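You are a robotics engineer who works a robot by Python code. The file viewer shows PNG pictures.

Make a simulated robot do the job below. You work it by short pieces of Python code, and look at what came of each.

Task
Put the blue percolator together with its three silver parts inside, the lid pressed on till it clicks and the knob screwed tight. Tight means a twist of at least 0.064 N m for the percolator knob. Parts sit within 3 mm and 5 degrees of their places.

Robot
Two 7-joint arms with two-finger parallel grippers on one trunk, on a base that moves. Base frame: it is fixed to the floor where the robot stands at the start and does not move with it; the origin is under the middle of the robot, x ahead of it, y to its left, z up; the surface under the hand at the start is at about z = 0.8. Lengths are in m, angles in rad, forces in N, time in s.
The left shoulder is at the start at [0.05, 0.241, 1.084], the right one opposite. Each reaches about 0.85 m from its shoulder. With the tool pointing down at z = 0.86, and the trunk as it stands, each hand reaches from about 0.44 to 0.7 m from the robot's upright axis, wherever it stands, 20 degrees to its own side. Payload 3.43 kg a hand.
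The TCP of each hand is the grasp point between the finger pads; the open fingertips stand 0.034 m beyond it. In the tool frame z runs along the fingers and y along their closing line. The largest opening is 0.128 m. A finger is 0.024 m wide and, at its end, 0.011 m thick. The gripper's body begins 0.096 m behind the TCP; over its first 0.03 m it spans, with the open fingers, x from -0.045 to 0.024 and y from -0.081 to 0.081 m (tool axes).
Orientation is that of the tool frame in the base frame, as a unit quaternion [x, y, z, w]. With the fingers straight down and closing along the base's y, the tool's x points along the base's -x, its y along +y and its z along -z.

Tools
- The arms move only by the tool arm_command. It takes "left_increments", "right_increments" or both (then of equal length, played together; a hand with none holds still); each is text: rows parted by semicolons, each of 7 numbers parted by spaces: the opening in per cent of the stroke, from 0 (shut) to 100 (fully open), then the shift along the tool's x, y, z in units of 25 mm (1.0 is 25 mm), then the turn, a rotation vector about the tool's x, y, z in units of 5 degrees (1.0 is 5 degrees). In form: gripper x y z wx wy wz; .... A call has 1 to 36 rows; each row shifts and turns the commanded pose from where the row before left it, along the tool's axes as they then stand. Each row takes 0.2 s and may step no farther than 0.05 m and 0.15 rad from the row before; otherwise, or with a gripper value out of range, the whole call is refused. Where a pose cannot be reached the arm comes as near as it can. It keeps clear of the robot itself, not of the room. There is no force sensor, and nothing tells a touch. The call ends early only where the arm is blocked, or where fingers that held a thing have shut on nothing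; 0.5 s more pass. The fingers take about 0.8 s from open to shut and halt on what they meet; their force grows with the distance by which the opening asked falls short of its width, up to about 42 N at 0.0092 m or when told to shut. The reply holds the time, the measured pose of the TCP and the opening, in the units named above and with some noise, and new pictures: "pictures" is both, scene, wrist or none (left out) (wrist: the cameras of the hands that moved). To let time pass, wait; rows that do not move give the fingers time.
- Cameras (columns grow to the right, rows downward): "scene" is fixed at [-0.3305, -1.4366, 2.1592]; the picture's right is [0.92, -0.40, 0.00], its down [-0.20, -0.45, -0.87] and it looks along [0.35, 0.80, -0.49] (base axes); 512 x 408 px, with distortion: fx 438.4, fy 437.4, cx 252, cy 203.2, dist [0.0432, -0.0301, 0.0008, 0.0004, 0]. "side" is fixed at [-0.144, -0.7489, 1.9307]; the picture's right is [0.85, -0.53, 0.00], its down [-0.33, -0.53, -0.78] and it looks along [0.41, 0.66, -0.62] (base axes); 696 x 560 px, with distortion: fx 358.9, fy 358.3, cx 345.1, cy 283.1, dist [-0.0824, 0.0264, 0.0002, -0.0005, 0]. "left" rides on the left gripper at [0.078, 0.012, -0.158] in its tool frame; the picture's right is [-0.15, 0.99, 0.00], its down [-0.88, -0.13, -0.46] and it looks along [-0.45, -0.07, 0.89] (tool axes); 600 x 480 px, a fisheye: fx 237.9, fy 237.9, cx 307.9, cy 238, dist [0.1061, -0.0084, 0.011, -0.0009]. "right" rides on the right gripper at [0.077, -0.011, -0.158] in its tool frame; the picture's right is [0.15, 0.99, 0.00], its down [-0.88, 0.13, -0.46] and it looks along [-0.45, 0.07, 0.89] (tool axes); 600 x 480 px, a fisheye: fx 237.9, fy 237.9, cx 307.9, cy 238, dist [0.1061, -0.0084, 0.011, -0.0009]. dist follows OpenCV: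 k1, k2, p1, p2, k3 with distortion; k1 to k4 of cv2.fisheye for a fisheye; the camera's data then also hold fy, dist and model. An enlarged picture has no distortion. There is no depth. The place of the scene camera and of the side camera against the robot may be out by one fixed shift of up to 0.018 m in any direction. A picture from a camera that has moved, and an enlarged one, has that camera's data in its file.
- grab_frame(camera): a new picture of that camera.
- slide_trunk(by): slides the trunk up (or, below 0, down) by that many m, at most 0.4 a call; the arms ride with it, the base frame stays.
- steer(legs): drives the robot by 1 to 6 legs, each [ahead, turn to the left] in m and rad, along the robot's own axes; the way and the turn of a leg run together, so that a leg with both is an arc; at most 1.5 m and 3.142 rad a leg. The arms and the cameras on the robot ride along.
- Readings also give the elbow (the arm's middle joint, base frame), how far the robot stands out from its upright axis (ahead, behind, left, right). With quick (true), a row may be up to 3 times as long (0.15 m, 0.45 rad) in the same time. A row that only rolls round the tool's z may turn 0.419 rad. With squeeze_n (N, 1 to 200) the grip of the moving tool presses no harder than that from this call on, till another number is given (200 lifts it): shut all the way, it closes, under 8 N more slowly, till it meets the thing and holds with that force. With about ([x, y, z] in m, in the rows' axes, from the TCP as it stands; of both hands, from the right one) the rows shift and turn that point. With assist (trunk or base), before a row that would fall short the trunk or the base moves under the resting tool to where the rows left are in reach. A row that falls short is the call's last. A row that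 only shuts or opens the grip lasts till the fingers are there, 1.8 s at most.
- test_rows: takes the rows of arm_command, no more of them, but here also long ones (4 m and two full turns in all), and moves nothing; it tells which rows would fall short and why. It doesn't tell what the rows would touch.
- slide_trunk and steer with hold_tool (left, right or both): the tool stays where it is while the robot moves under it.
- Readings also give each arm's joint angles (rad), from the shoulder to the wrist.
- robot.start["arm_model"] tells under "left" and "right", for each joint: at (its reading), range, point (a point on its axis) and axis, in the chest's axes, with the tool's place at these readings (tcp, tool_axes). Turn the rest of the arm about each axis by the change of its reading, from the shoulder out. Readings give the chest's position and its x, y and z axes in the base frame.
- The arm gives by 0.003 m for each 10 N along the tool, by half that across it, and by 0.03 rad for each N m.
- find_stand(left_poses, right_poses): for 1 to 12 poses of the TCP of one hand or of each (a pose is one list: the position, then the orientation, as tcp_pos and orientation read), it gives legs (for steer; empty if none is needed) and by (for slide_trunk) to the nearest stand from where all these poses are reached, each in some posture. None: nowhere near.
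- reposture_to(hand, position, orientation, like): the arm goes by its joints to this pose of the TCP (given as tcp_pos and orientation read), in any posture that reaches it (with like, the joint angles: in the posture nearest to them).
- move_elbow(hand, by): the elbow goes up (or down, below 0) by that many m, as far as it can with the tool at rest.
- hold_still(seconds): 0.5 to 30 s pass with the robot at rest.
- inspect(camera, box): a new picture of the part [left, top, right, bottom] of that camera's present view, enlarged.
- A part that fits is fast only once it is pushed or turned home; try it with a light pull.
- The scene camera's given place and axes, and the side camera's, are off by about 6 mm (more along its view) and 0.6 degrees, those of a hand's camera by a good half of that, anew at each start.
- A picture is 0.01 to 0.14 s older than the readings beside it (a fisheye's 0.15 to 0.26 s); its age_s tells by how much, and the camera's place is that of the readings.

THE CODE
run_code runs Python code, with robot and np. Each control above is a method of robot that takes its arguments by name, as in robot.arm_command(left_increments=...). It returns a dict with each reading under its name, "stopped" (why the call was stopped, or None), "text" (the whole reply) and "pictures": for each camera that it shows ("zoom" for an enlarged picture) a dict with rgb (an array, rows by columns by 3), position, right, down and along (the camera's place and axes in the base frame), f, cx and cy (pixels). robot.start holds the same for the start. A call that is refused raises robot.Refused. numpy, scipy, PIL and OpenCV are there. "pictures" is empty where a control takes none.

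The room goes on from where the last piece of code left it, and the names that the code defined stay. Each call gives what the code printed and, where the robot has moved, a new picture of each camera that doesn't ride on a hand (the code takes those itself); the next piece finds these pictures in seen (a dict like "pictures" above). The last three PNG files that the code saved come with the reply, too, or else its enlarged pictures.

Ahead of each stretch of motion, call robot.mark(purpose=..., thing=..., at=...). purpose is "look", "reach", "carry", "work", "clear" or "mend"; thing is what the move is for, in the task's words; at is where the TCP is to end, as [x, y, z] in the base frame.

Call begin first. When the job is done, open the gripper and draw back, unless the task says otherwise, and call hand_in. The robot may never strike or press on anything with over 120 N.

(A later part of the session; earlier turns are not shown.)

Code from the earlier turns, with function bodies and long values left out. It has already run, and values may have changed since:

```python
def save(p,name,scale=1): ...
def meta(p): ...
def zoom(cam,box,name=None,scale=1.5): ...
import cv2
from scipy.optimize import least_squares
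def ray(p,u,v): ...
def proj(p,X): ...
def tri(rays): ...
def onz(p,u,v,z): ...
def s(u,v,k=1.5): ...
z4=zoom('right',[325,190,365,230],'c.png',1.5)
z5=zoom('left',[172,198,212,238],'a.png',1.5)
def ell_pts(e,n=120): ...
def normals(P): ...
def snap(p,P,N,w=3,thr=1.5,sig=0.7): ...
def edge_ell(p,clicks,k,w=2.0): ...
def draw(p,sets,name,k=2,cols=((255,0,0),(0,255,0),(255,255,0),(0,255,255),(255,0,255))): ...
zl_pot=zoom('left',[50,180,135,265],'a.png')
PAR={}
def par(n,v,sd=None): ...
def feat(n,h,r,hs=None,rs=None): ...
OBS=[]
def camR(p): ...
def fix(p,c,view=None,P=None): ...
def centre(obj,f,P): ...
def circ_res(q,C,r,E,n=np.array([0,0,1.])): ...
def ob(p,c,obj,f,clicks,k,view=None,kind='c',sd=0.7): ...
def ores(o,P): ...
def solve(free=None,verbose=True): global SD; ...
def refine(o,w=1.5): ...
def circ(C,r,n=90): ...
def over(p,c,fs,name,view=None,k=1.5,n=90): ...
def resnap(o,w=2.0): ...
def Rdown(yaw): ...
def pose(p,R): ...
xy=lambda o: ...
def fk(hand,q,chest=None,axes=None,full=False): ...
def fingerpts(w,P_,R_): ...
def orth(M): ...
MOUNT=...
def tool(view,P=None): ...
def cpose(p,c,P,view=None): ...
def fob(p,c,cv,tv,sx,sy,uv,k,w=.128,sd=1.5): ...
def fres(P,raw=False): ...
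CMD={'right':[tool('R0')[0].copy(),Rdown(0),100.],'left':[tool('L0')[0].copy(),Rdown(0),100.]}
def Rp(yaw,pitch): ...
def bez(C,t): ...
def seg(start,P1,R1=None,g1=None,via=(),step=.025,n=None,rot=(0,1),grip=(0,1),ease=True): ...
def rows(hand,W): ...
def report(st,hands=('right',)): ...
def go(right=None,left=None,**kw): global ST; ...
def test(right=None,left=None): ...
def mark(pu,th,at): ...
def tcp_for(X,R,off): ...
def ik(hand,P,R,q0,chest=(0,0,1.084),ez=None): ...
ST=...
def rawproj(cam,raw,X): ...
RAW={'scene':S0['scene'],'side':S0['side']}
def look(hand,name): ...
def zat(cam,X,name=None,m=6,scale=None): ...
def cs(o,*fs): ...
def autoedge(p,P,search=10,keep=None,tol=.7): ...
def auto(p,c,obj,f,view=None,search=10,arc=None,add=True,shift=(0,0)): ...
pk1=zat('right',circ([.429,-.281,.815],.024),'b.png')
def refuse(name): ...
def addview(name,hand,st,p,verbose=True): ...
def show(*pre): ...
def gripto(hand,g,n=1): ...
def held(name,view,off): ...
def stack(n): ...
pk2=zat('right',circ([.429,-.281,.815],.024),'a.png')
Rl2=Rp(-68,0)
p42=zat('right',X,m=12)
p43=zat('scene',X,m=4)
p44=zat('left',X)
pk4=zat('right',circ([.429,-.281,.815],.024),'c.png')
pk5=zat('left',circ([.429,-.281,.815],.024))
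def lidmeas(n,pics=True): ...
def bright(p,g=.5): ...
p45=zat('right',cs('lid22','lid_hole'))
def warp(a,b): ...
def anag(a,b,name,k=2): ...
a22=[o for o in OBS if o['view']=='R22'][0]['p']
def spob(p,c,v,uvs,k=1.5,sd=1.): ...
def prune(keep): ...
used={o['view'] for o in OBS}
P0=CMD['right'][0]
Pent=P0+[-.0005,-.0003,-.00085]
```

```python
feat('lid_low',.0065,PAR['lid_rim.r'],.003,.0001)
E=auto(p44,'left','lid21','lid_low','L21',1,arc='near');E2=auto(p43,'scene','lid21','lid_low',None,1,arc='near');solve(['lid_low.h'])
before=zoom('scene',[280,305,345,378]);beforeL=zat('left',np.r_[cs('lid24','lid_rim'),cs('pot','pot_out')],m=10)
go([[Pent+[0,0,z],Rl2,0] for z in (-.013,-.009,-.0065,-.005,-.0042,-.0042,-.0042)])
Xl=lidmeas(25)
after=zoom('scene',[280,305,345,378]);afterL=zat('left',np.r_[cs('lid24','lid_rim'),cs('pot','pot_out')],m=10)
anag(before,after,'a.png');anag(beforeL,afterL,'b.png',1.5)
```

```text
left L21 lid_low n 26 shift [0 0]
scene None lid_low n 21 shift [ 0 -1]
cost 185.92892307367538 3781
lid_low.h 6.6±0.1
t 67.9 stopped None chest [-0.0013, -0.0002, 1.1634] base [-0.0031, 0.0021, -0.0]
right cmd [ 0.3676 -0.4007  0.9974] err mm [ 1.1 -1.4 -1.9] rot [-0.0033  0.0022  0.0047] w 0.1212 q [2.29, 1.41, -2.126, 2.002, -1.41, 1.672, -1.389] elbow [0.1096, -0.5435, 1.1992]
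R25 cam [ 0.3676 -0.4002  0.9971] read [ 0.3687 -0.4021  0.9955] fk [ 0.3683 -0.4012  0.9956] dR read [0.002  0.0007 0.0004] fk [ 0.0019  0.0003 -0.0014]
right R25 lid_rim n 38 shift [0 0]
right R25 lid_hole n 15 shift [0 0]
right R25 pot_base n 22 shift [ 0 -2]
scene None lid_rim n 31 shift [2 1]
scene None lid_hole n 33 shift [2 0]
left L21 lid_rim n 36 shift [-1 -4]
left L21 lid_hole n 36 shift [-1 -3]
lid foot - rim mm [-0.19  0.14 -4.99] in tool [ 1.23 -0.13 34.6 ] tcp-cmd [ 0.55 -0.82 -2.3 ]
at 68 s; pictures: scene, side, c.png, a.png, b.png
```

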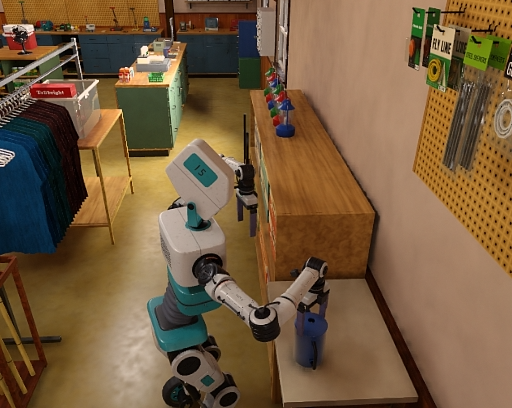

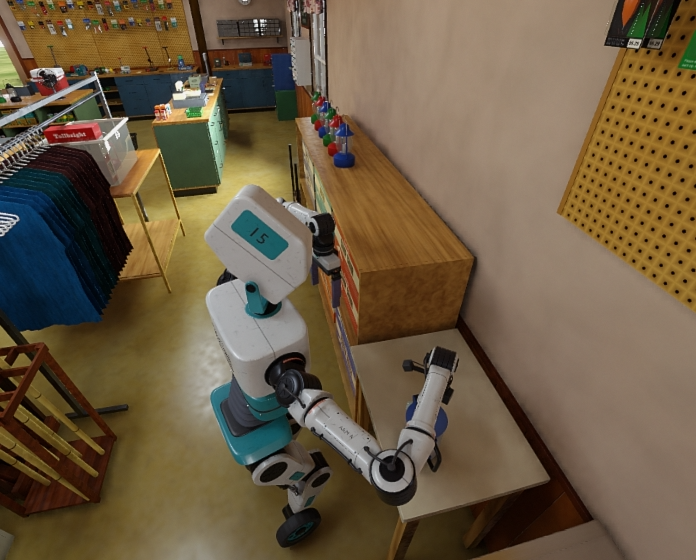

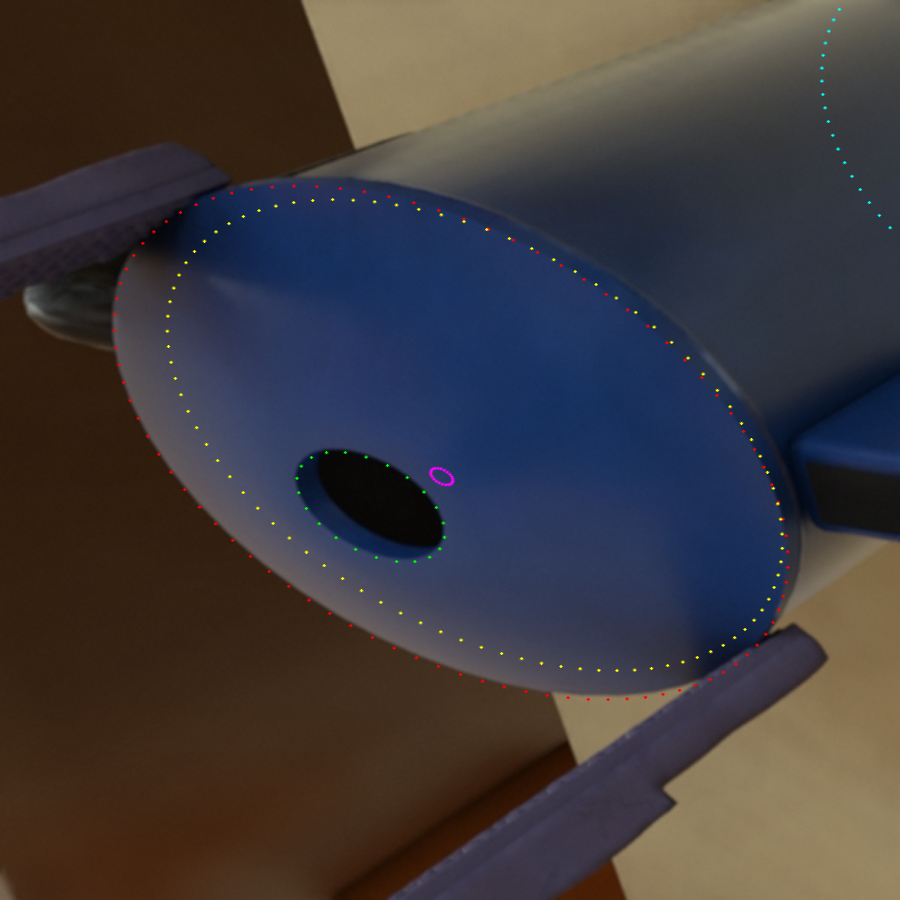

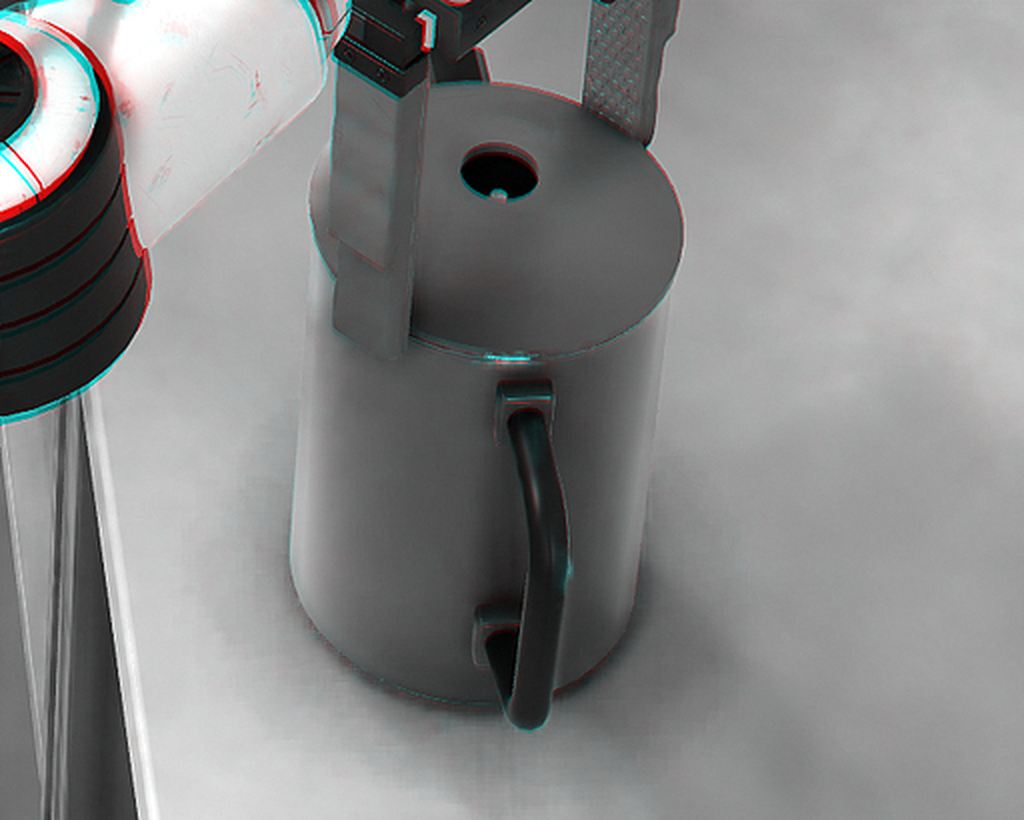

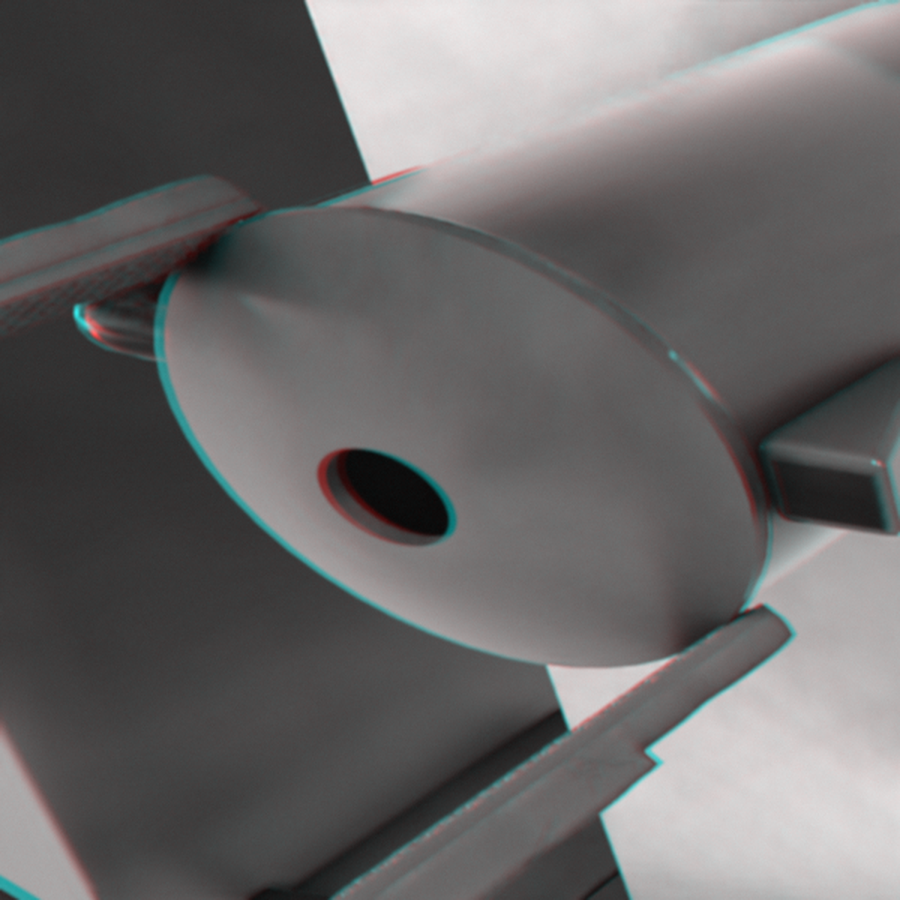

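```python
A={n:[o for o in OBS if o['view']==f'R{n}'][0]['p'] for n in (23,24,25)}
anag(A[24],A[25],'a.png',1.5);anag(A[24],A[23],'b.png',1.5)
def shift(a,b,box):
    x0,y0,x1,y1=box;I=warp(a,b).mean(2).astype(np.float32)[y0:y1,x0:x1];J=np.asarray(b['rgb']).mean(2).astype(np.float32)[y0:y1,x0:x1]
    _,M=cv2.findTransformECC(I,J,np.eye(2,3,dtype=np.float32),cv2.MOTION_TRANSLATION,(3,100,1e-5),None,3);return M[:,2].round(2)
print('scene hole',shift(before,after,(222,62,278,90)),'handle',shift(before,after,(240,186,290,230)),shift(before,after,(230,295,290,345)))
print('hand spout 24->25',shift(A[24],A[25],(520,62,595,130)),'24->23',shift(A[24],A[23],(520,62,595,130)))
# knob: decagon corners
KO=[(pk1,'right','R1','top',[(452,286),(535,331),(586,444),(583,578),(532,674),(450,701),(368,658),(319,552),(317,427),(367,321)]),
(pk1,'right','R1','flo',[(465,731),(547,699),(601,599)]),
(pk4,'right','R21','top',[(563,320),(652,372),(683,477),(651,591),(566,674),(459,695),(368,646),(333,541),(363,425),(448,342)]),
(pk4,'right','R21','flo',[(385,331),(294,420),(263,541),(300,643)]),
(z5,'left','L0','top',[(302,433),(293,494),(325,558),(390,599),(464,604)]),
(z5,'left','L0','flo',[(431,326),(503,332),(572,378),(607,452),(598,505)]),
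(pk2,'right','R14','top',[(576,462),(575,523),(539,580),(478,610),(414,605)]),
(pk2,'right','R14','flo',[(437,350),(504,358),(367,386)]),
(z4,'right','R0','top',[(567,482),(557,530),(520,568),(466,582)]),
(z4,'right','R0','flo',[(470,354),(523,373),(409,368)])]
def kres(x):
    out=[]
    for p,c,v,f,uvs in KO:
        h,rr=(x[3],x[4]) if f=='top' else (x[5],x[6]);t=x[2]+np.arange(10)*np.pi/5
        q=fix(p,c,v);U=proj(q,np.c_[x[0]+rr*np.cos(t),x[1]+rr*np.sin(t),np.full(10,PAR['T']+h)])
        for uv in uvs:
            D=U-s(*uv);out.append(D[np.argmin((D**2).sum(1))])
    return np.ravel(out)
best=min((least_squares(kres,[.429,-.281,a,.03,.018,.006,.019],x_scale=[1e-3,1e-3,.05,1e-3,1e-3,1e-3,1e-3],loss='soft_l1') for a in np.linspace(0,.6,6)),key=lambda z:z.cost)
KX=best.x;print(KX.round(4),np.degrees(KX[2]),np.sqrt(np.mean(best.fun**2)))
def kover(p,c,v,name,o=None,k=1.5,ang=None):
    C=np.r_[KX[:2],PAR['T']] if o is None else o;t=(KX[2] if ang is None else ang)+np.arange(10)*np.pi/5;q=fix(p,c,v)
    draw(p,[proj(q,C+np.c_[rr*np.cos(t),rr*np.sin(t),np.full(10,h)]) for h,rr in (KX[3:5],KX[5:7])]+[proj(q,circ(C,.012,30))],name,k)
kover(pk5,'left','L21','c.png')
```

```text
scene hole [ 0.65 -1.75] handle [ 0.32 -1.84] [-0.07 -1.66]
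hand spout 24->25 [-0.33 -0.  ] 24->23 [-2.16  1.27]
[ 0.4325 -0.2815  0.094   0.0248  0.0158  0.0038  0.0169] 5.3849642085451945 2.042409955050551
at 68 s; pictures: a.png, b.png, c.png
```

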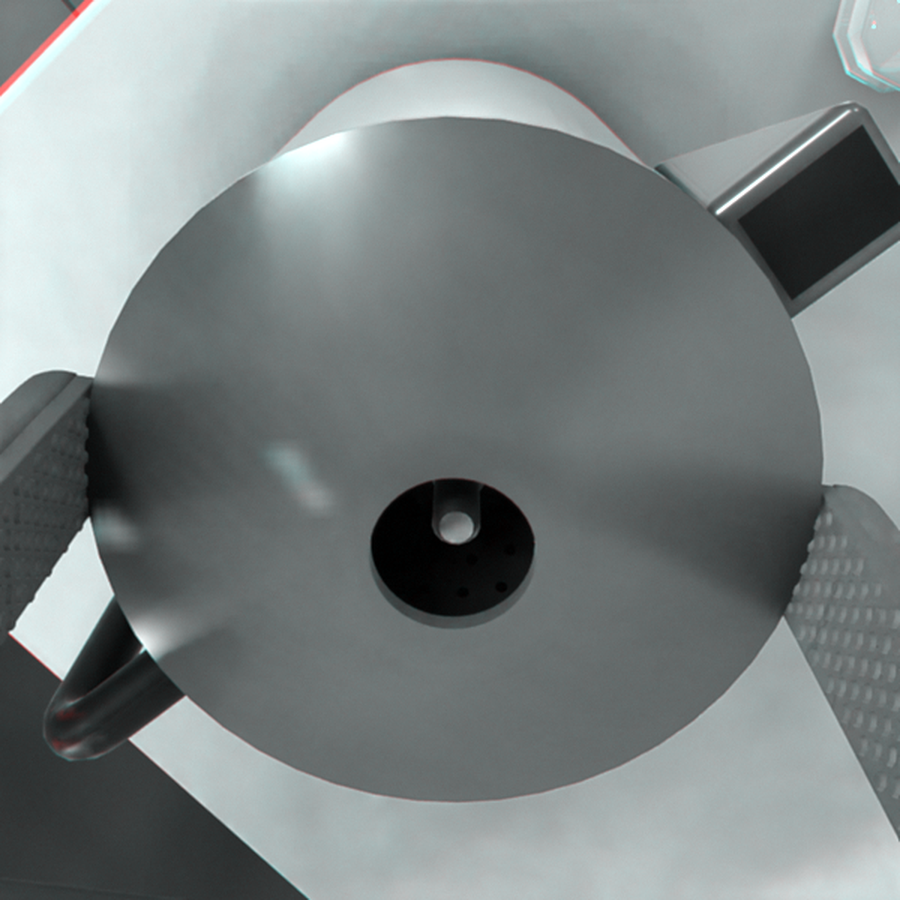

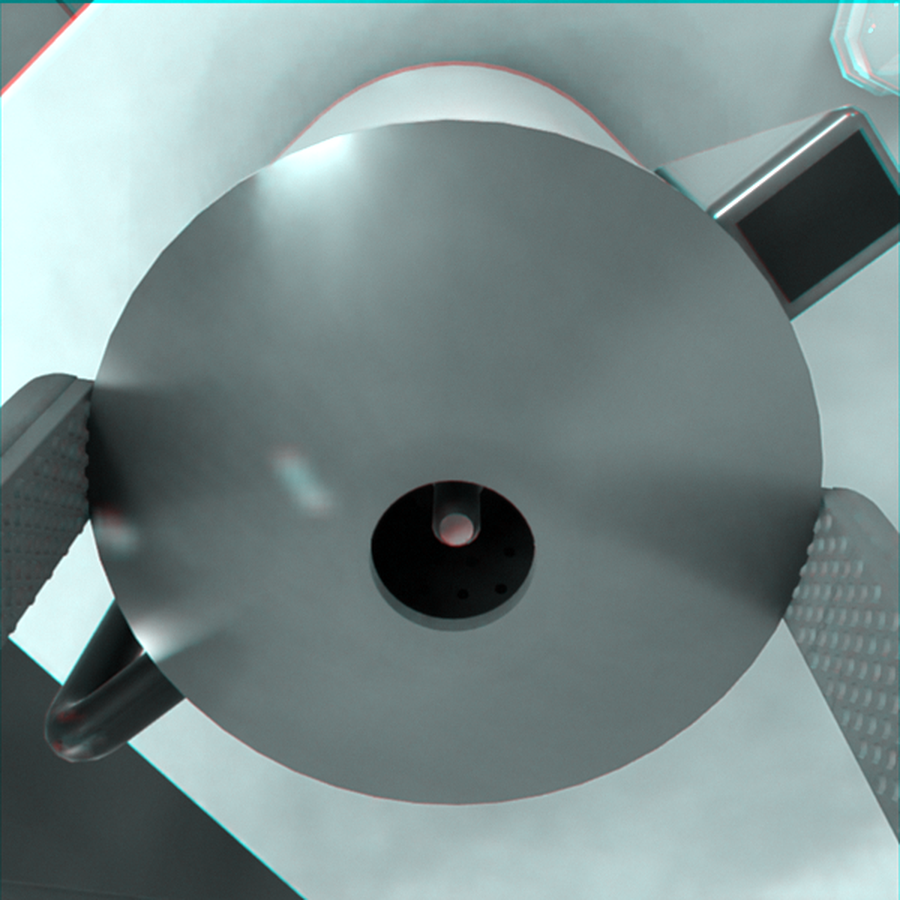

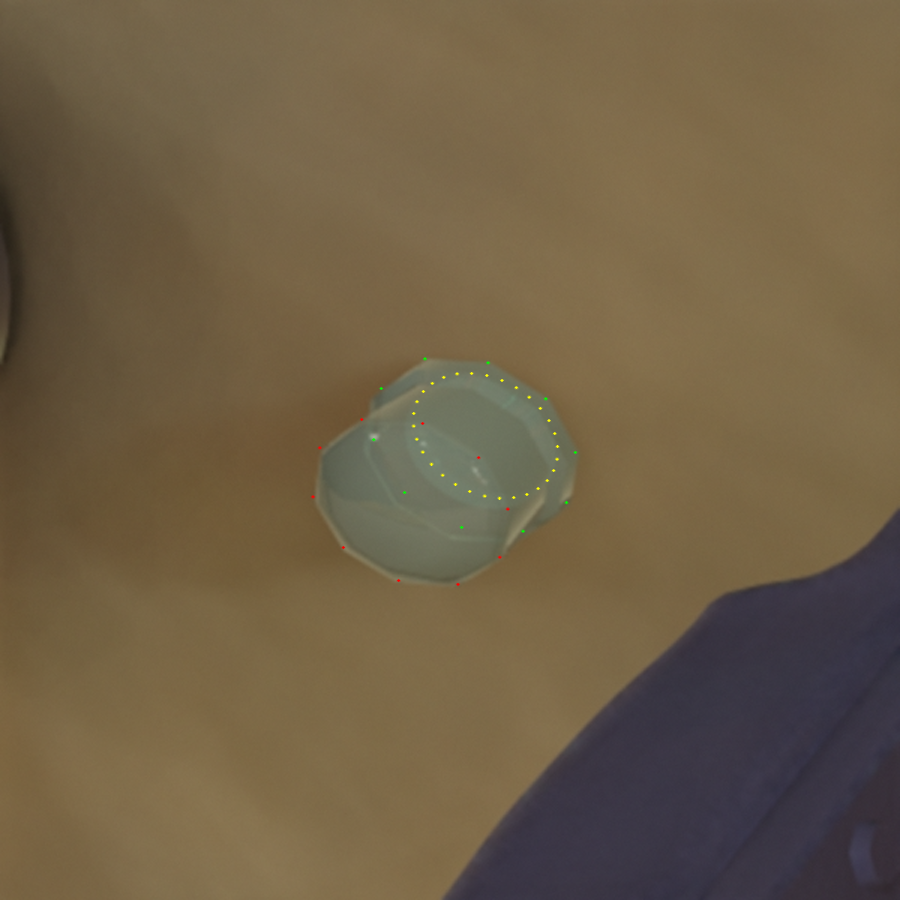

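```python
Pt,Rt=tool('R25');mp,mR=MOUNT['right']
def boxpts(lo,hi,n=12):
    L=[]
    for ax in range(3):
        o=[i for i in range(3) if i!=ax]
        for a in (lo[o[0]],hi[o[0]]):
            for b in (lo[o[1]],hi[o[1]]):
                for t in np.linspace(lo[ax],hi[ax],n):
                    v=np.zeros(3);v[ax]=t;v[o[0]]=a;v[o[1]]=b;L.append(v)
    return np.array(L)
CB=boxpts([-.016,-.016,-.03],[.016,.016,0])@mR.T+mp;BB=boxpts([-.045,-.081,-.126],[.024,.081,-.096],25)
Xc=CB@Rt.T+Pt;Xb=BB@Rt.T+Pt
for cam,n in (('side','a.png'),('scene','b.png')):
    p=zat(cam,np.r_[Xc,Xb]);q=fix(p,cam);draw(p,[proj(q,Xc),proj(q,Xb)],n,1.5 if cam=='side' else 2)
Rk=Rp(41.4,0);Gk=np.r_[KX[:2],PAR['T']+.009+.0336]
q,e,el=ik('right',Gk,Rk,np.array(ST['right_joint angles'])+[0,0,0,0,0,0,-1.4],chest=(0,0,1.164));print(q.round(2),e,el)
Pset=Pent+[0,0,-.0074]
W0=[[Pent+[0,0,-.0058],Rl2,0],[Pset,Rl2,0]]
W1=[[Pset,Rl2,100]]*2+[[Pset+[0,0,z],Rl2,100] for z in (.004,.012,.023)]
W2=seg(W1[-1],Gk+[0,0,.03],Rk,38,via=[Pset+[0,0,.075],(Gk[0]+.005,Gk[1]+.008,1.12),(Gk[0]+.006,Gk[1]+.008,1.06),(Gk[0]+.002,Gk[1]+.003,.98)],n=24,rot=(.03,.62),grip=(.12,.45),ease=False)
for w in W2: print(w[0].round(3),round(w[2]),end=' | ')
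test(W0+W1+W2+[[Gk,Rk,38]])
```

```text
[ 1.8   0.94 -2.14  1.87 -1.55  1.16 -2.98] 9.209796503540019e-05 [ 0.24269267 -0.48249995  1.19759736]
[ 0.369 -0.398  1.031] 100 | [ 0.373 -0.39   1.042] 100 | [ 0.378 -0.381  1.051] 99 | [ 0.384 -0.371  1.059] 91 | [ 0.39  -0.36   1.065] 83 | [ 0.396 -0.348  1.07 ] 76 | [ 0.403 -0.336  1.073] 68 | [ 0.41  -0.324  1.073] 60 | [ 0.417 -0.312  1.07 ] 52 | [ 0.422 -0.301  1.063] 44 | [ 0.427 -0.293  1.053] 38 | [ 0.43  -0.287  1.041] 38 | [ 0.432 -0.284  1.028] 38 | [ 0.433 -0.281  1.014] 38 | [ 0.434 -0.28   1.   ] 38 | [ 0.434 -0.279  0.986] 38 | [ 0.434 -0.279  0.972] 38 | [ 0.434 -0.279  0.958] 38 | [ 0.434 -0.279  0.944] 38 | [ 0.434 -0.28   0.93 ] 38 | [ 0.433 -0.28   0.916] 38 | [ 0.433 -0.281  0.902] 38 | [ 0.433 -0.281  0.888] 38 | [ 0.433 -0.282  0.873] 38 | every row is in reach
at 68 s; pictures: scene, side, a.png, b.png
```

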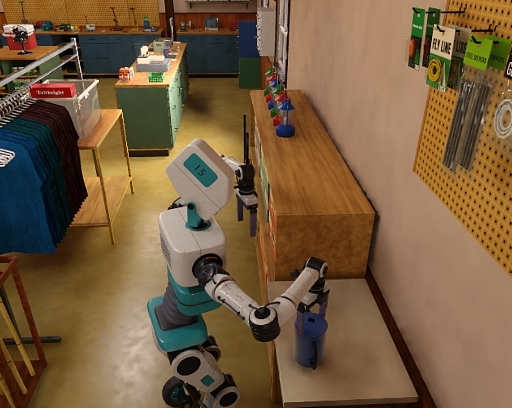

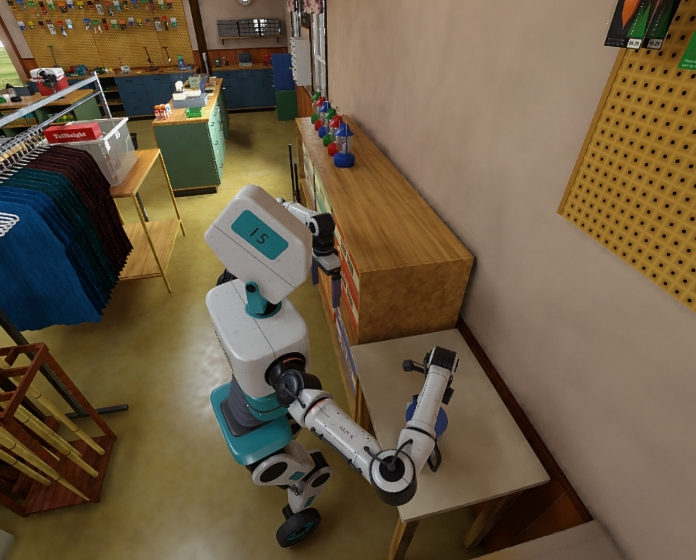

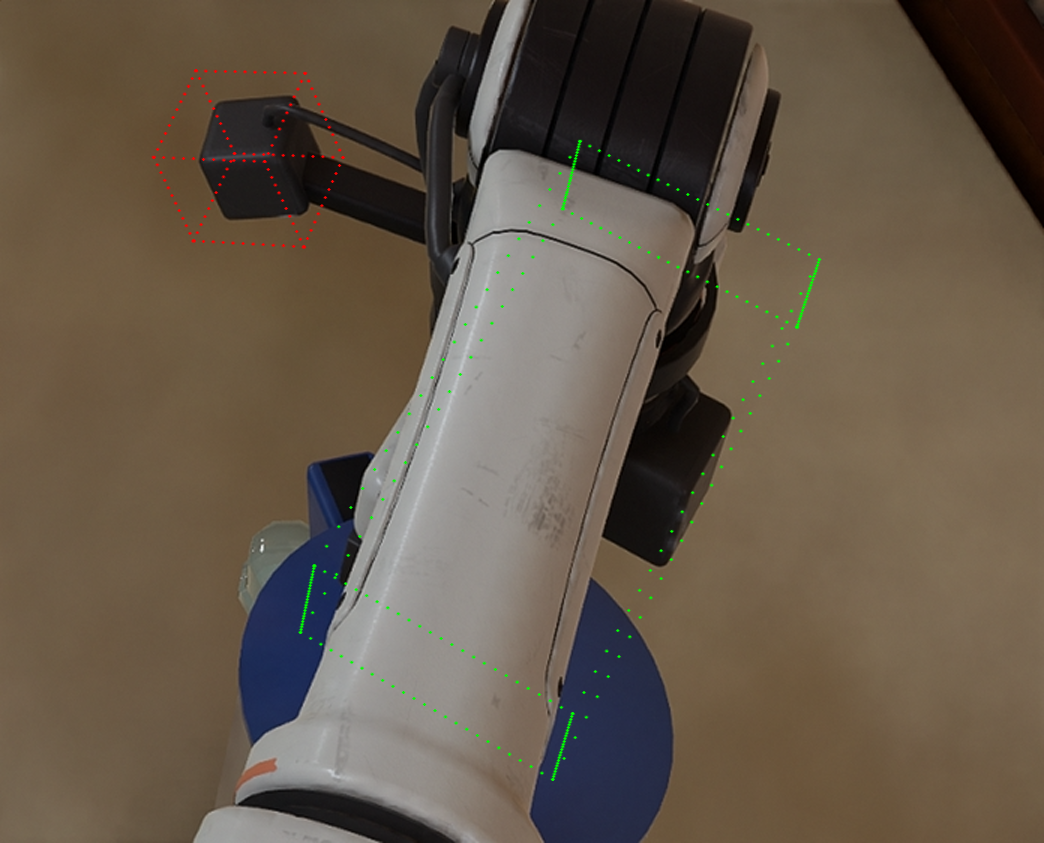

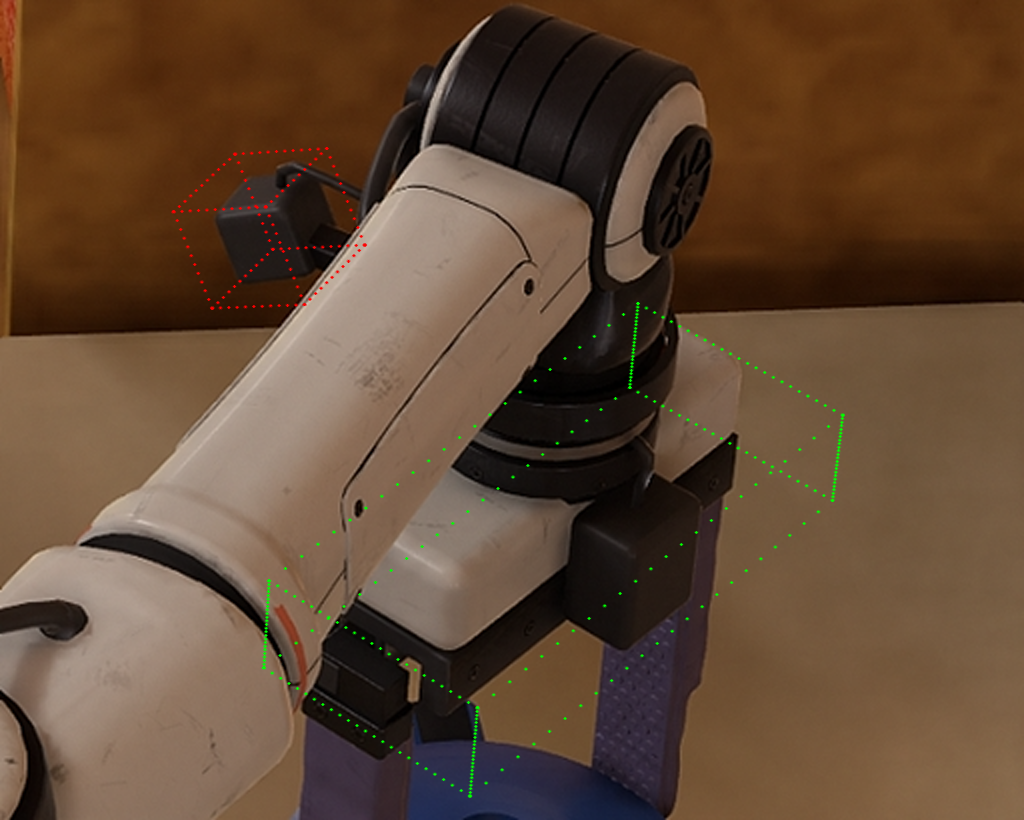

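```python
Rk=Rp(38,0)
go(W0)
mark('clear','lid',W1[-1][0]);go(W1)
W2=seg(CMD['right'],Gk+[0,0,.012],Rk,38,via=[Pset+[0.003,0.006,.065],(Gk[0]+.005,Gk[1]+.008,1.10),(Gk[0]+.006,Gk[1]+.008,1.05),(Gk[0]+.002,Gk[1]+.003,.97)],n=22,rot=(.03,.72),grip=(.14,.45),ease=False)
W2+=[[Gk+[0,0,z],Rk,38] for z in (.005,.001,0,0)]
tr=robot.test_rows(right_increments=rows('right',W2))['text'];print(tr)
if 'every row' in tr and not ST['stopped']:
    mark('reach','knob',Gk);go(W2)
look('right','R26');look('left','L26');save(RAW['right'],'a.png',1.5)
p=zat('left',np.r_[circ([*KX[:2],.81],.05),cs('pot','pot_out')],'b.png')
p=zoom('scene',[280,305,345,378]);anag(before,p,'c.png')
```

```text
t 68.6 stopped None chest [-0.0014, -0.0, 1.1635] base [-0.0031, 0.0021, -0.0]
right cmd [ 0.3676 -0.4007  0.9942] err mm [ 1.2 -0.9 -1.1] rot [-0.0039 -0.0022  0.0031] w 0.1212 q [2.286, 1.414, -2.126, 2.005, -1.417, 1.667, -1.389] elbow [0.107, -0.5438, 1.1985]
t 70.2 stopped None chest [-0.0016, 0.0003, 1.1634] base [-0.0031, 0.0021, -0.0]
right cmd [ 0.3676 -0.4007  1.0172] err mm [ 1.3 -0.2  0.8] rot [-0.0039 -0.0022  0.0031] w 0.1278 q [2.314, 1.4, -2.084, 1.986, -1.377, 1.726, -1.388] elbow [0.1084, -0.5432, 1.204]
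every row is in reach
t 75.6 stopped None chest [0.0006, -0.0003, 1.1637] base [-0.0031, 0.0021, -0.0]
right cmd [ 0.4325 -0.2815  0.8435] err mm [ 2.  -1.2  0.2] rot [-0.0019 -0.0007 -0.0014] w 0.0486 q [1.765, 0.955, -2.096, 1.866, -1.567, 1.19, -2.923] elbow [0.2421, -0.4846, 1.1891]
R26 cam [ 0.4336 -0.2825  0.8445] read [ 0.4345 -0.2827  0.8437] fk [ 0.4338 -0.2825  0.8433] dR read [-0.001  -0.0009 -0.0001] fk [0.0001 0.0007 0.0001]
L26 cam [0.305  0.0684 1.1666] read [0.3053 0.0689 1.1655] fk [0.3046 0.0697 1.1664] dR read [ 0.001  -0.0005 -0.0001] fk [ 0.      0.0002 -0.0011]
at 76 s; pictures: scene, side, a.png, b.png, c.png
```

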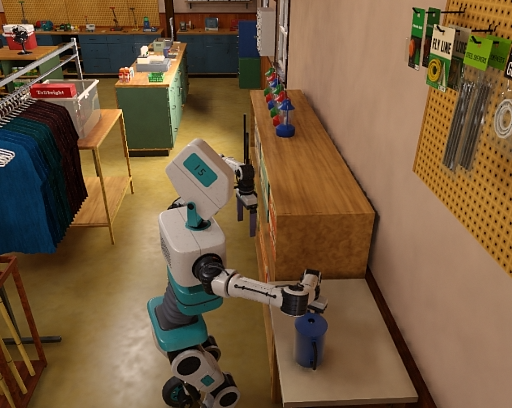

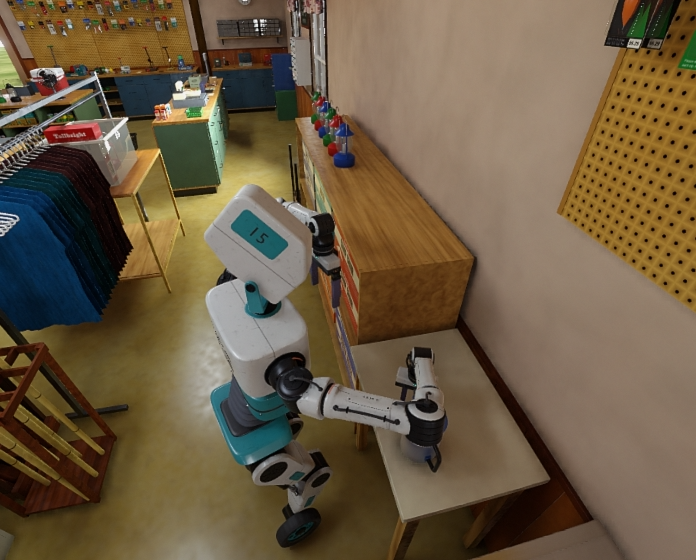

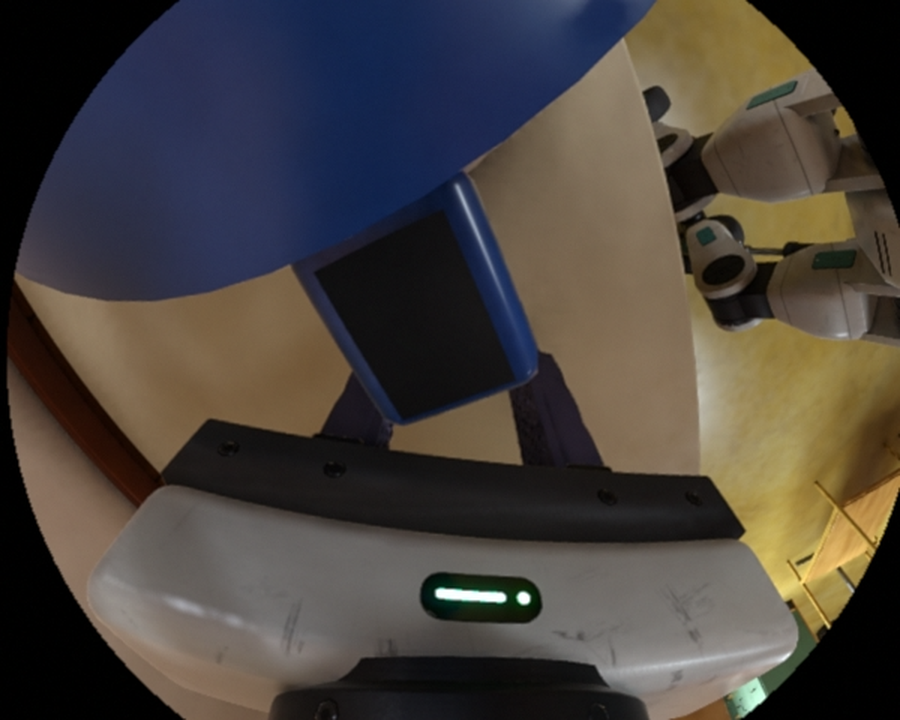

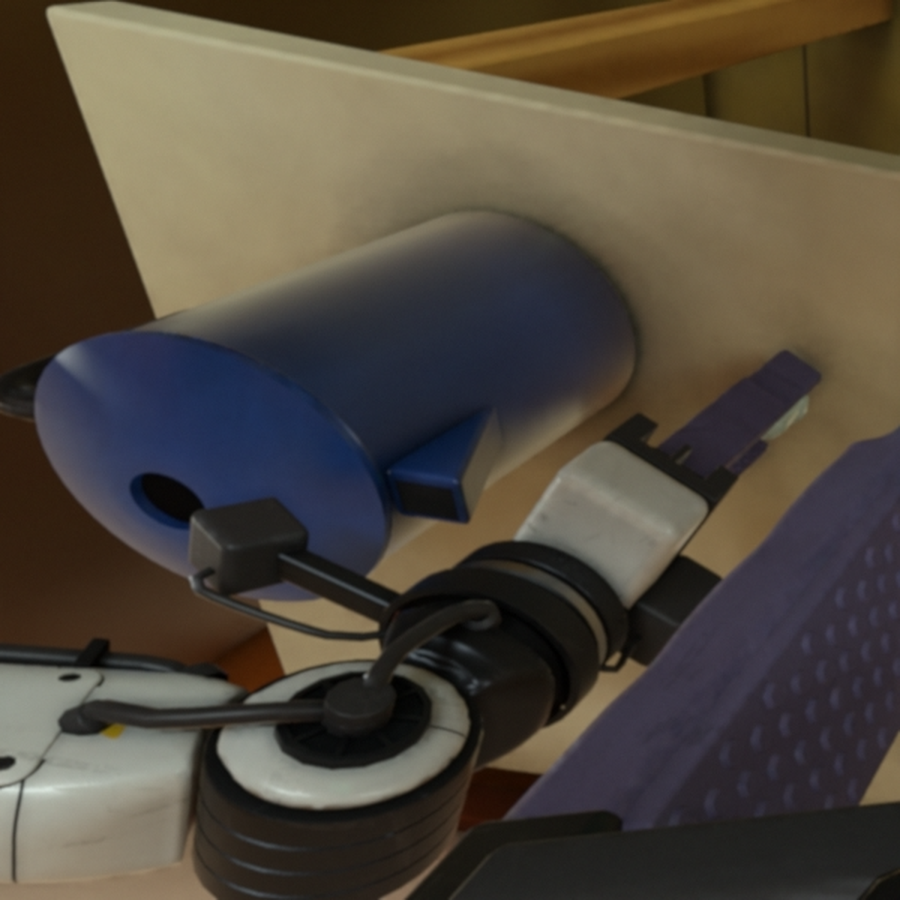

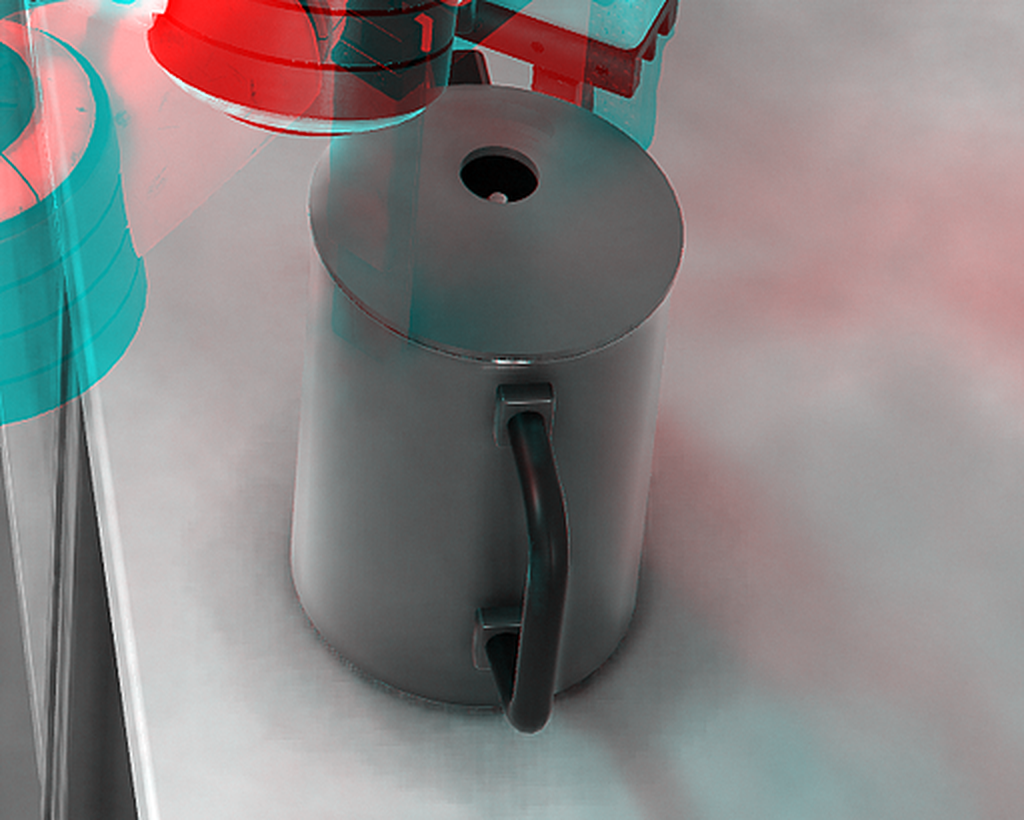

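```python
Pc_=CMD['right'][0]+[-.001,.0008,0]
go([[Pc_,Rk,30],[Pc_,Rk,0]],squeeze_n=9)
look('right','R27')
cc=np.array([[.41,.09,1.168]])+np.array([[.1,0,.06],[-.08,0,-.12]])
ca=zat('scene',cc,'a.png');cb=zat('side',cc,'b.png');cl=zoom('left',[290,160,560,330],'c.png')
```

```text
t 77.3 stopped None chest [0.0006, -0.0003, 1.1637] base [-0.0031, 0.0021, -0.0]
right cmd [ 0.4315 -0.2807  0.8435] err mm [ 1.1 -1.9 -0.6] rot [-0.0019 -0.0007 -0.0014] w 0.032 q [1.765, 0.956, -2.096, 1.869, -1.569, 1.19, -2.92] elbow [0.2413, -0.4811, 1.1909]
R27 cam [ 0.4332 -0.2826  0.8434] read [ 0.4326 -0.2826  0.8429] fk [ 0.4332 -0.2823  0.8433] dR read [-0.0008 -0.0009 -0.0015] fk [ 0.0001  0.0001 -0.0018]
at 77 s; pictures: scene, side, a.png, b.png, c.png
```

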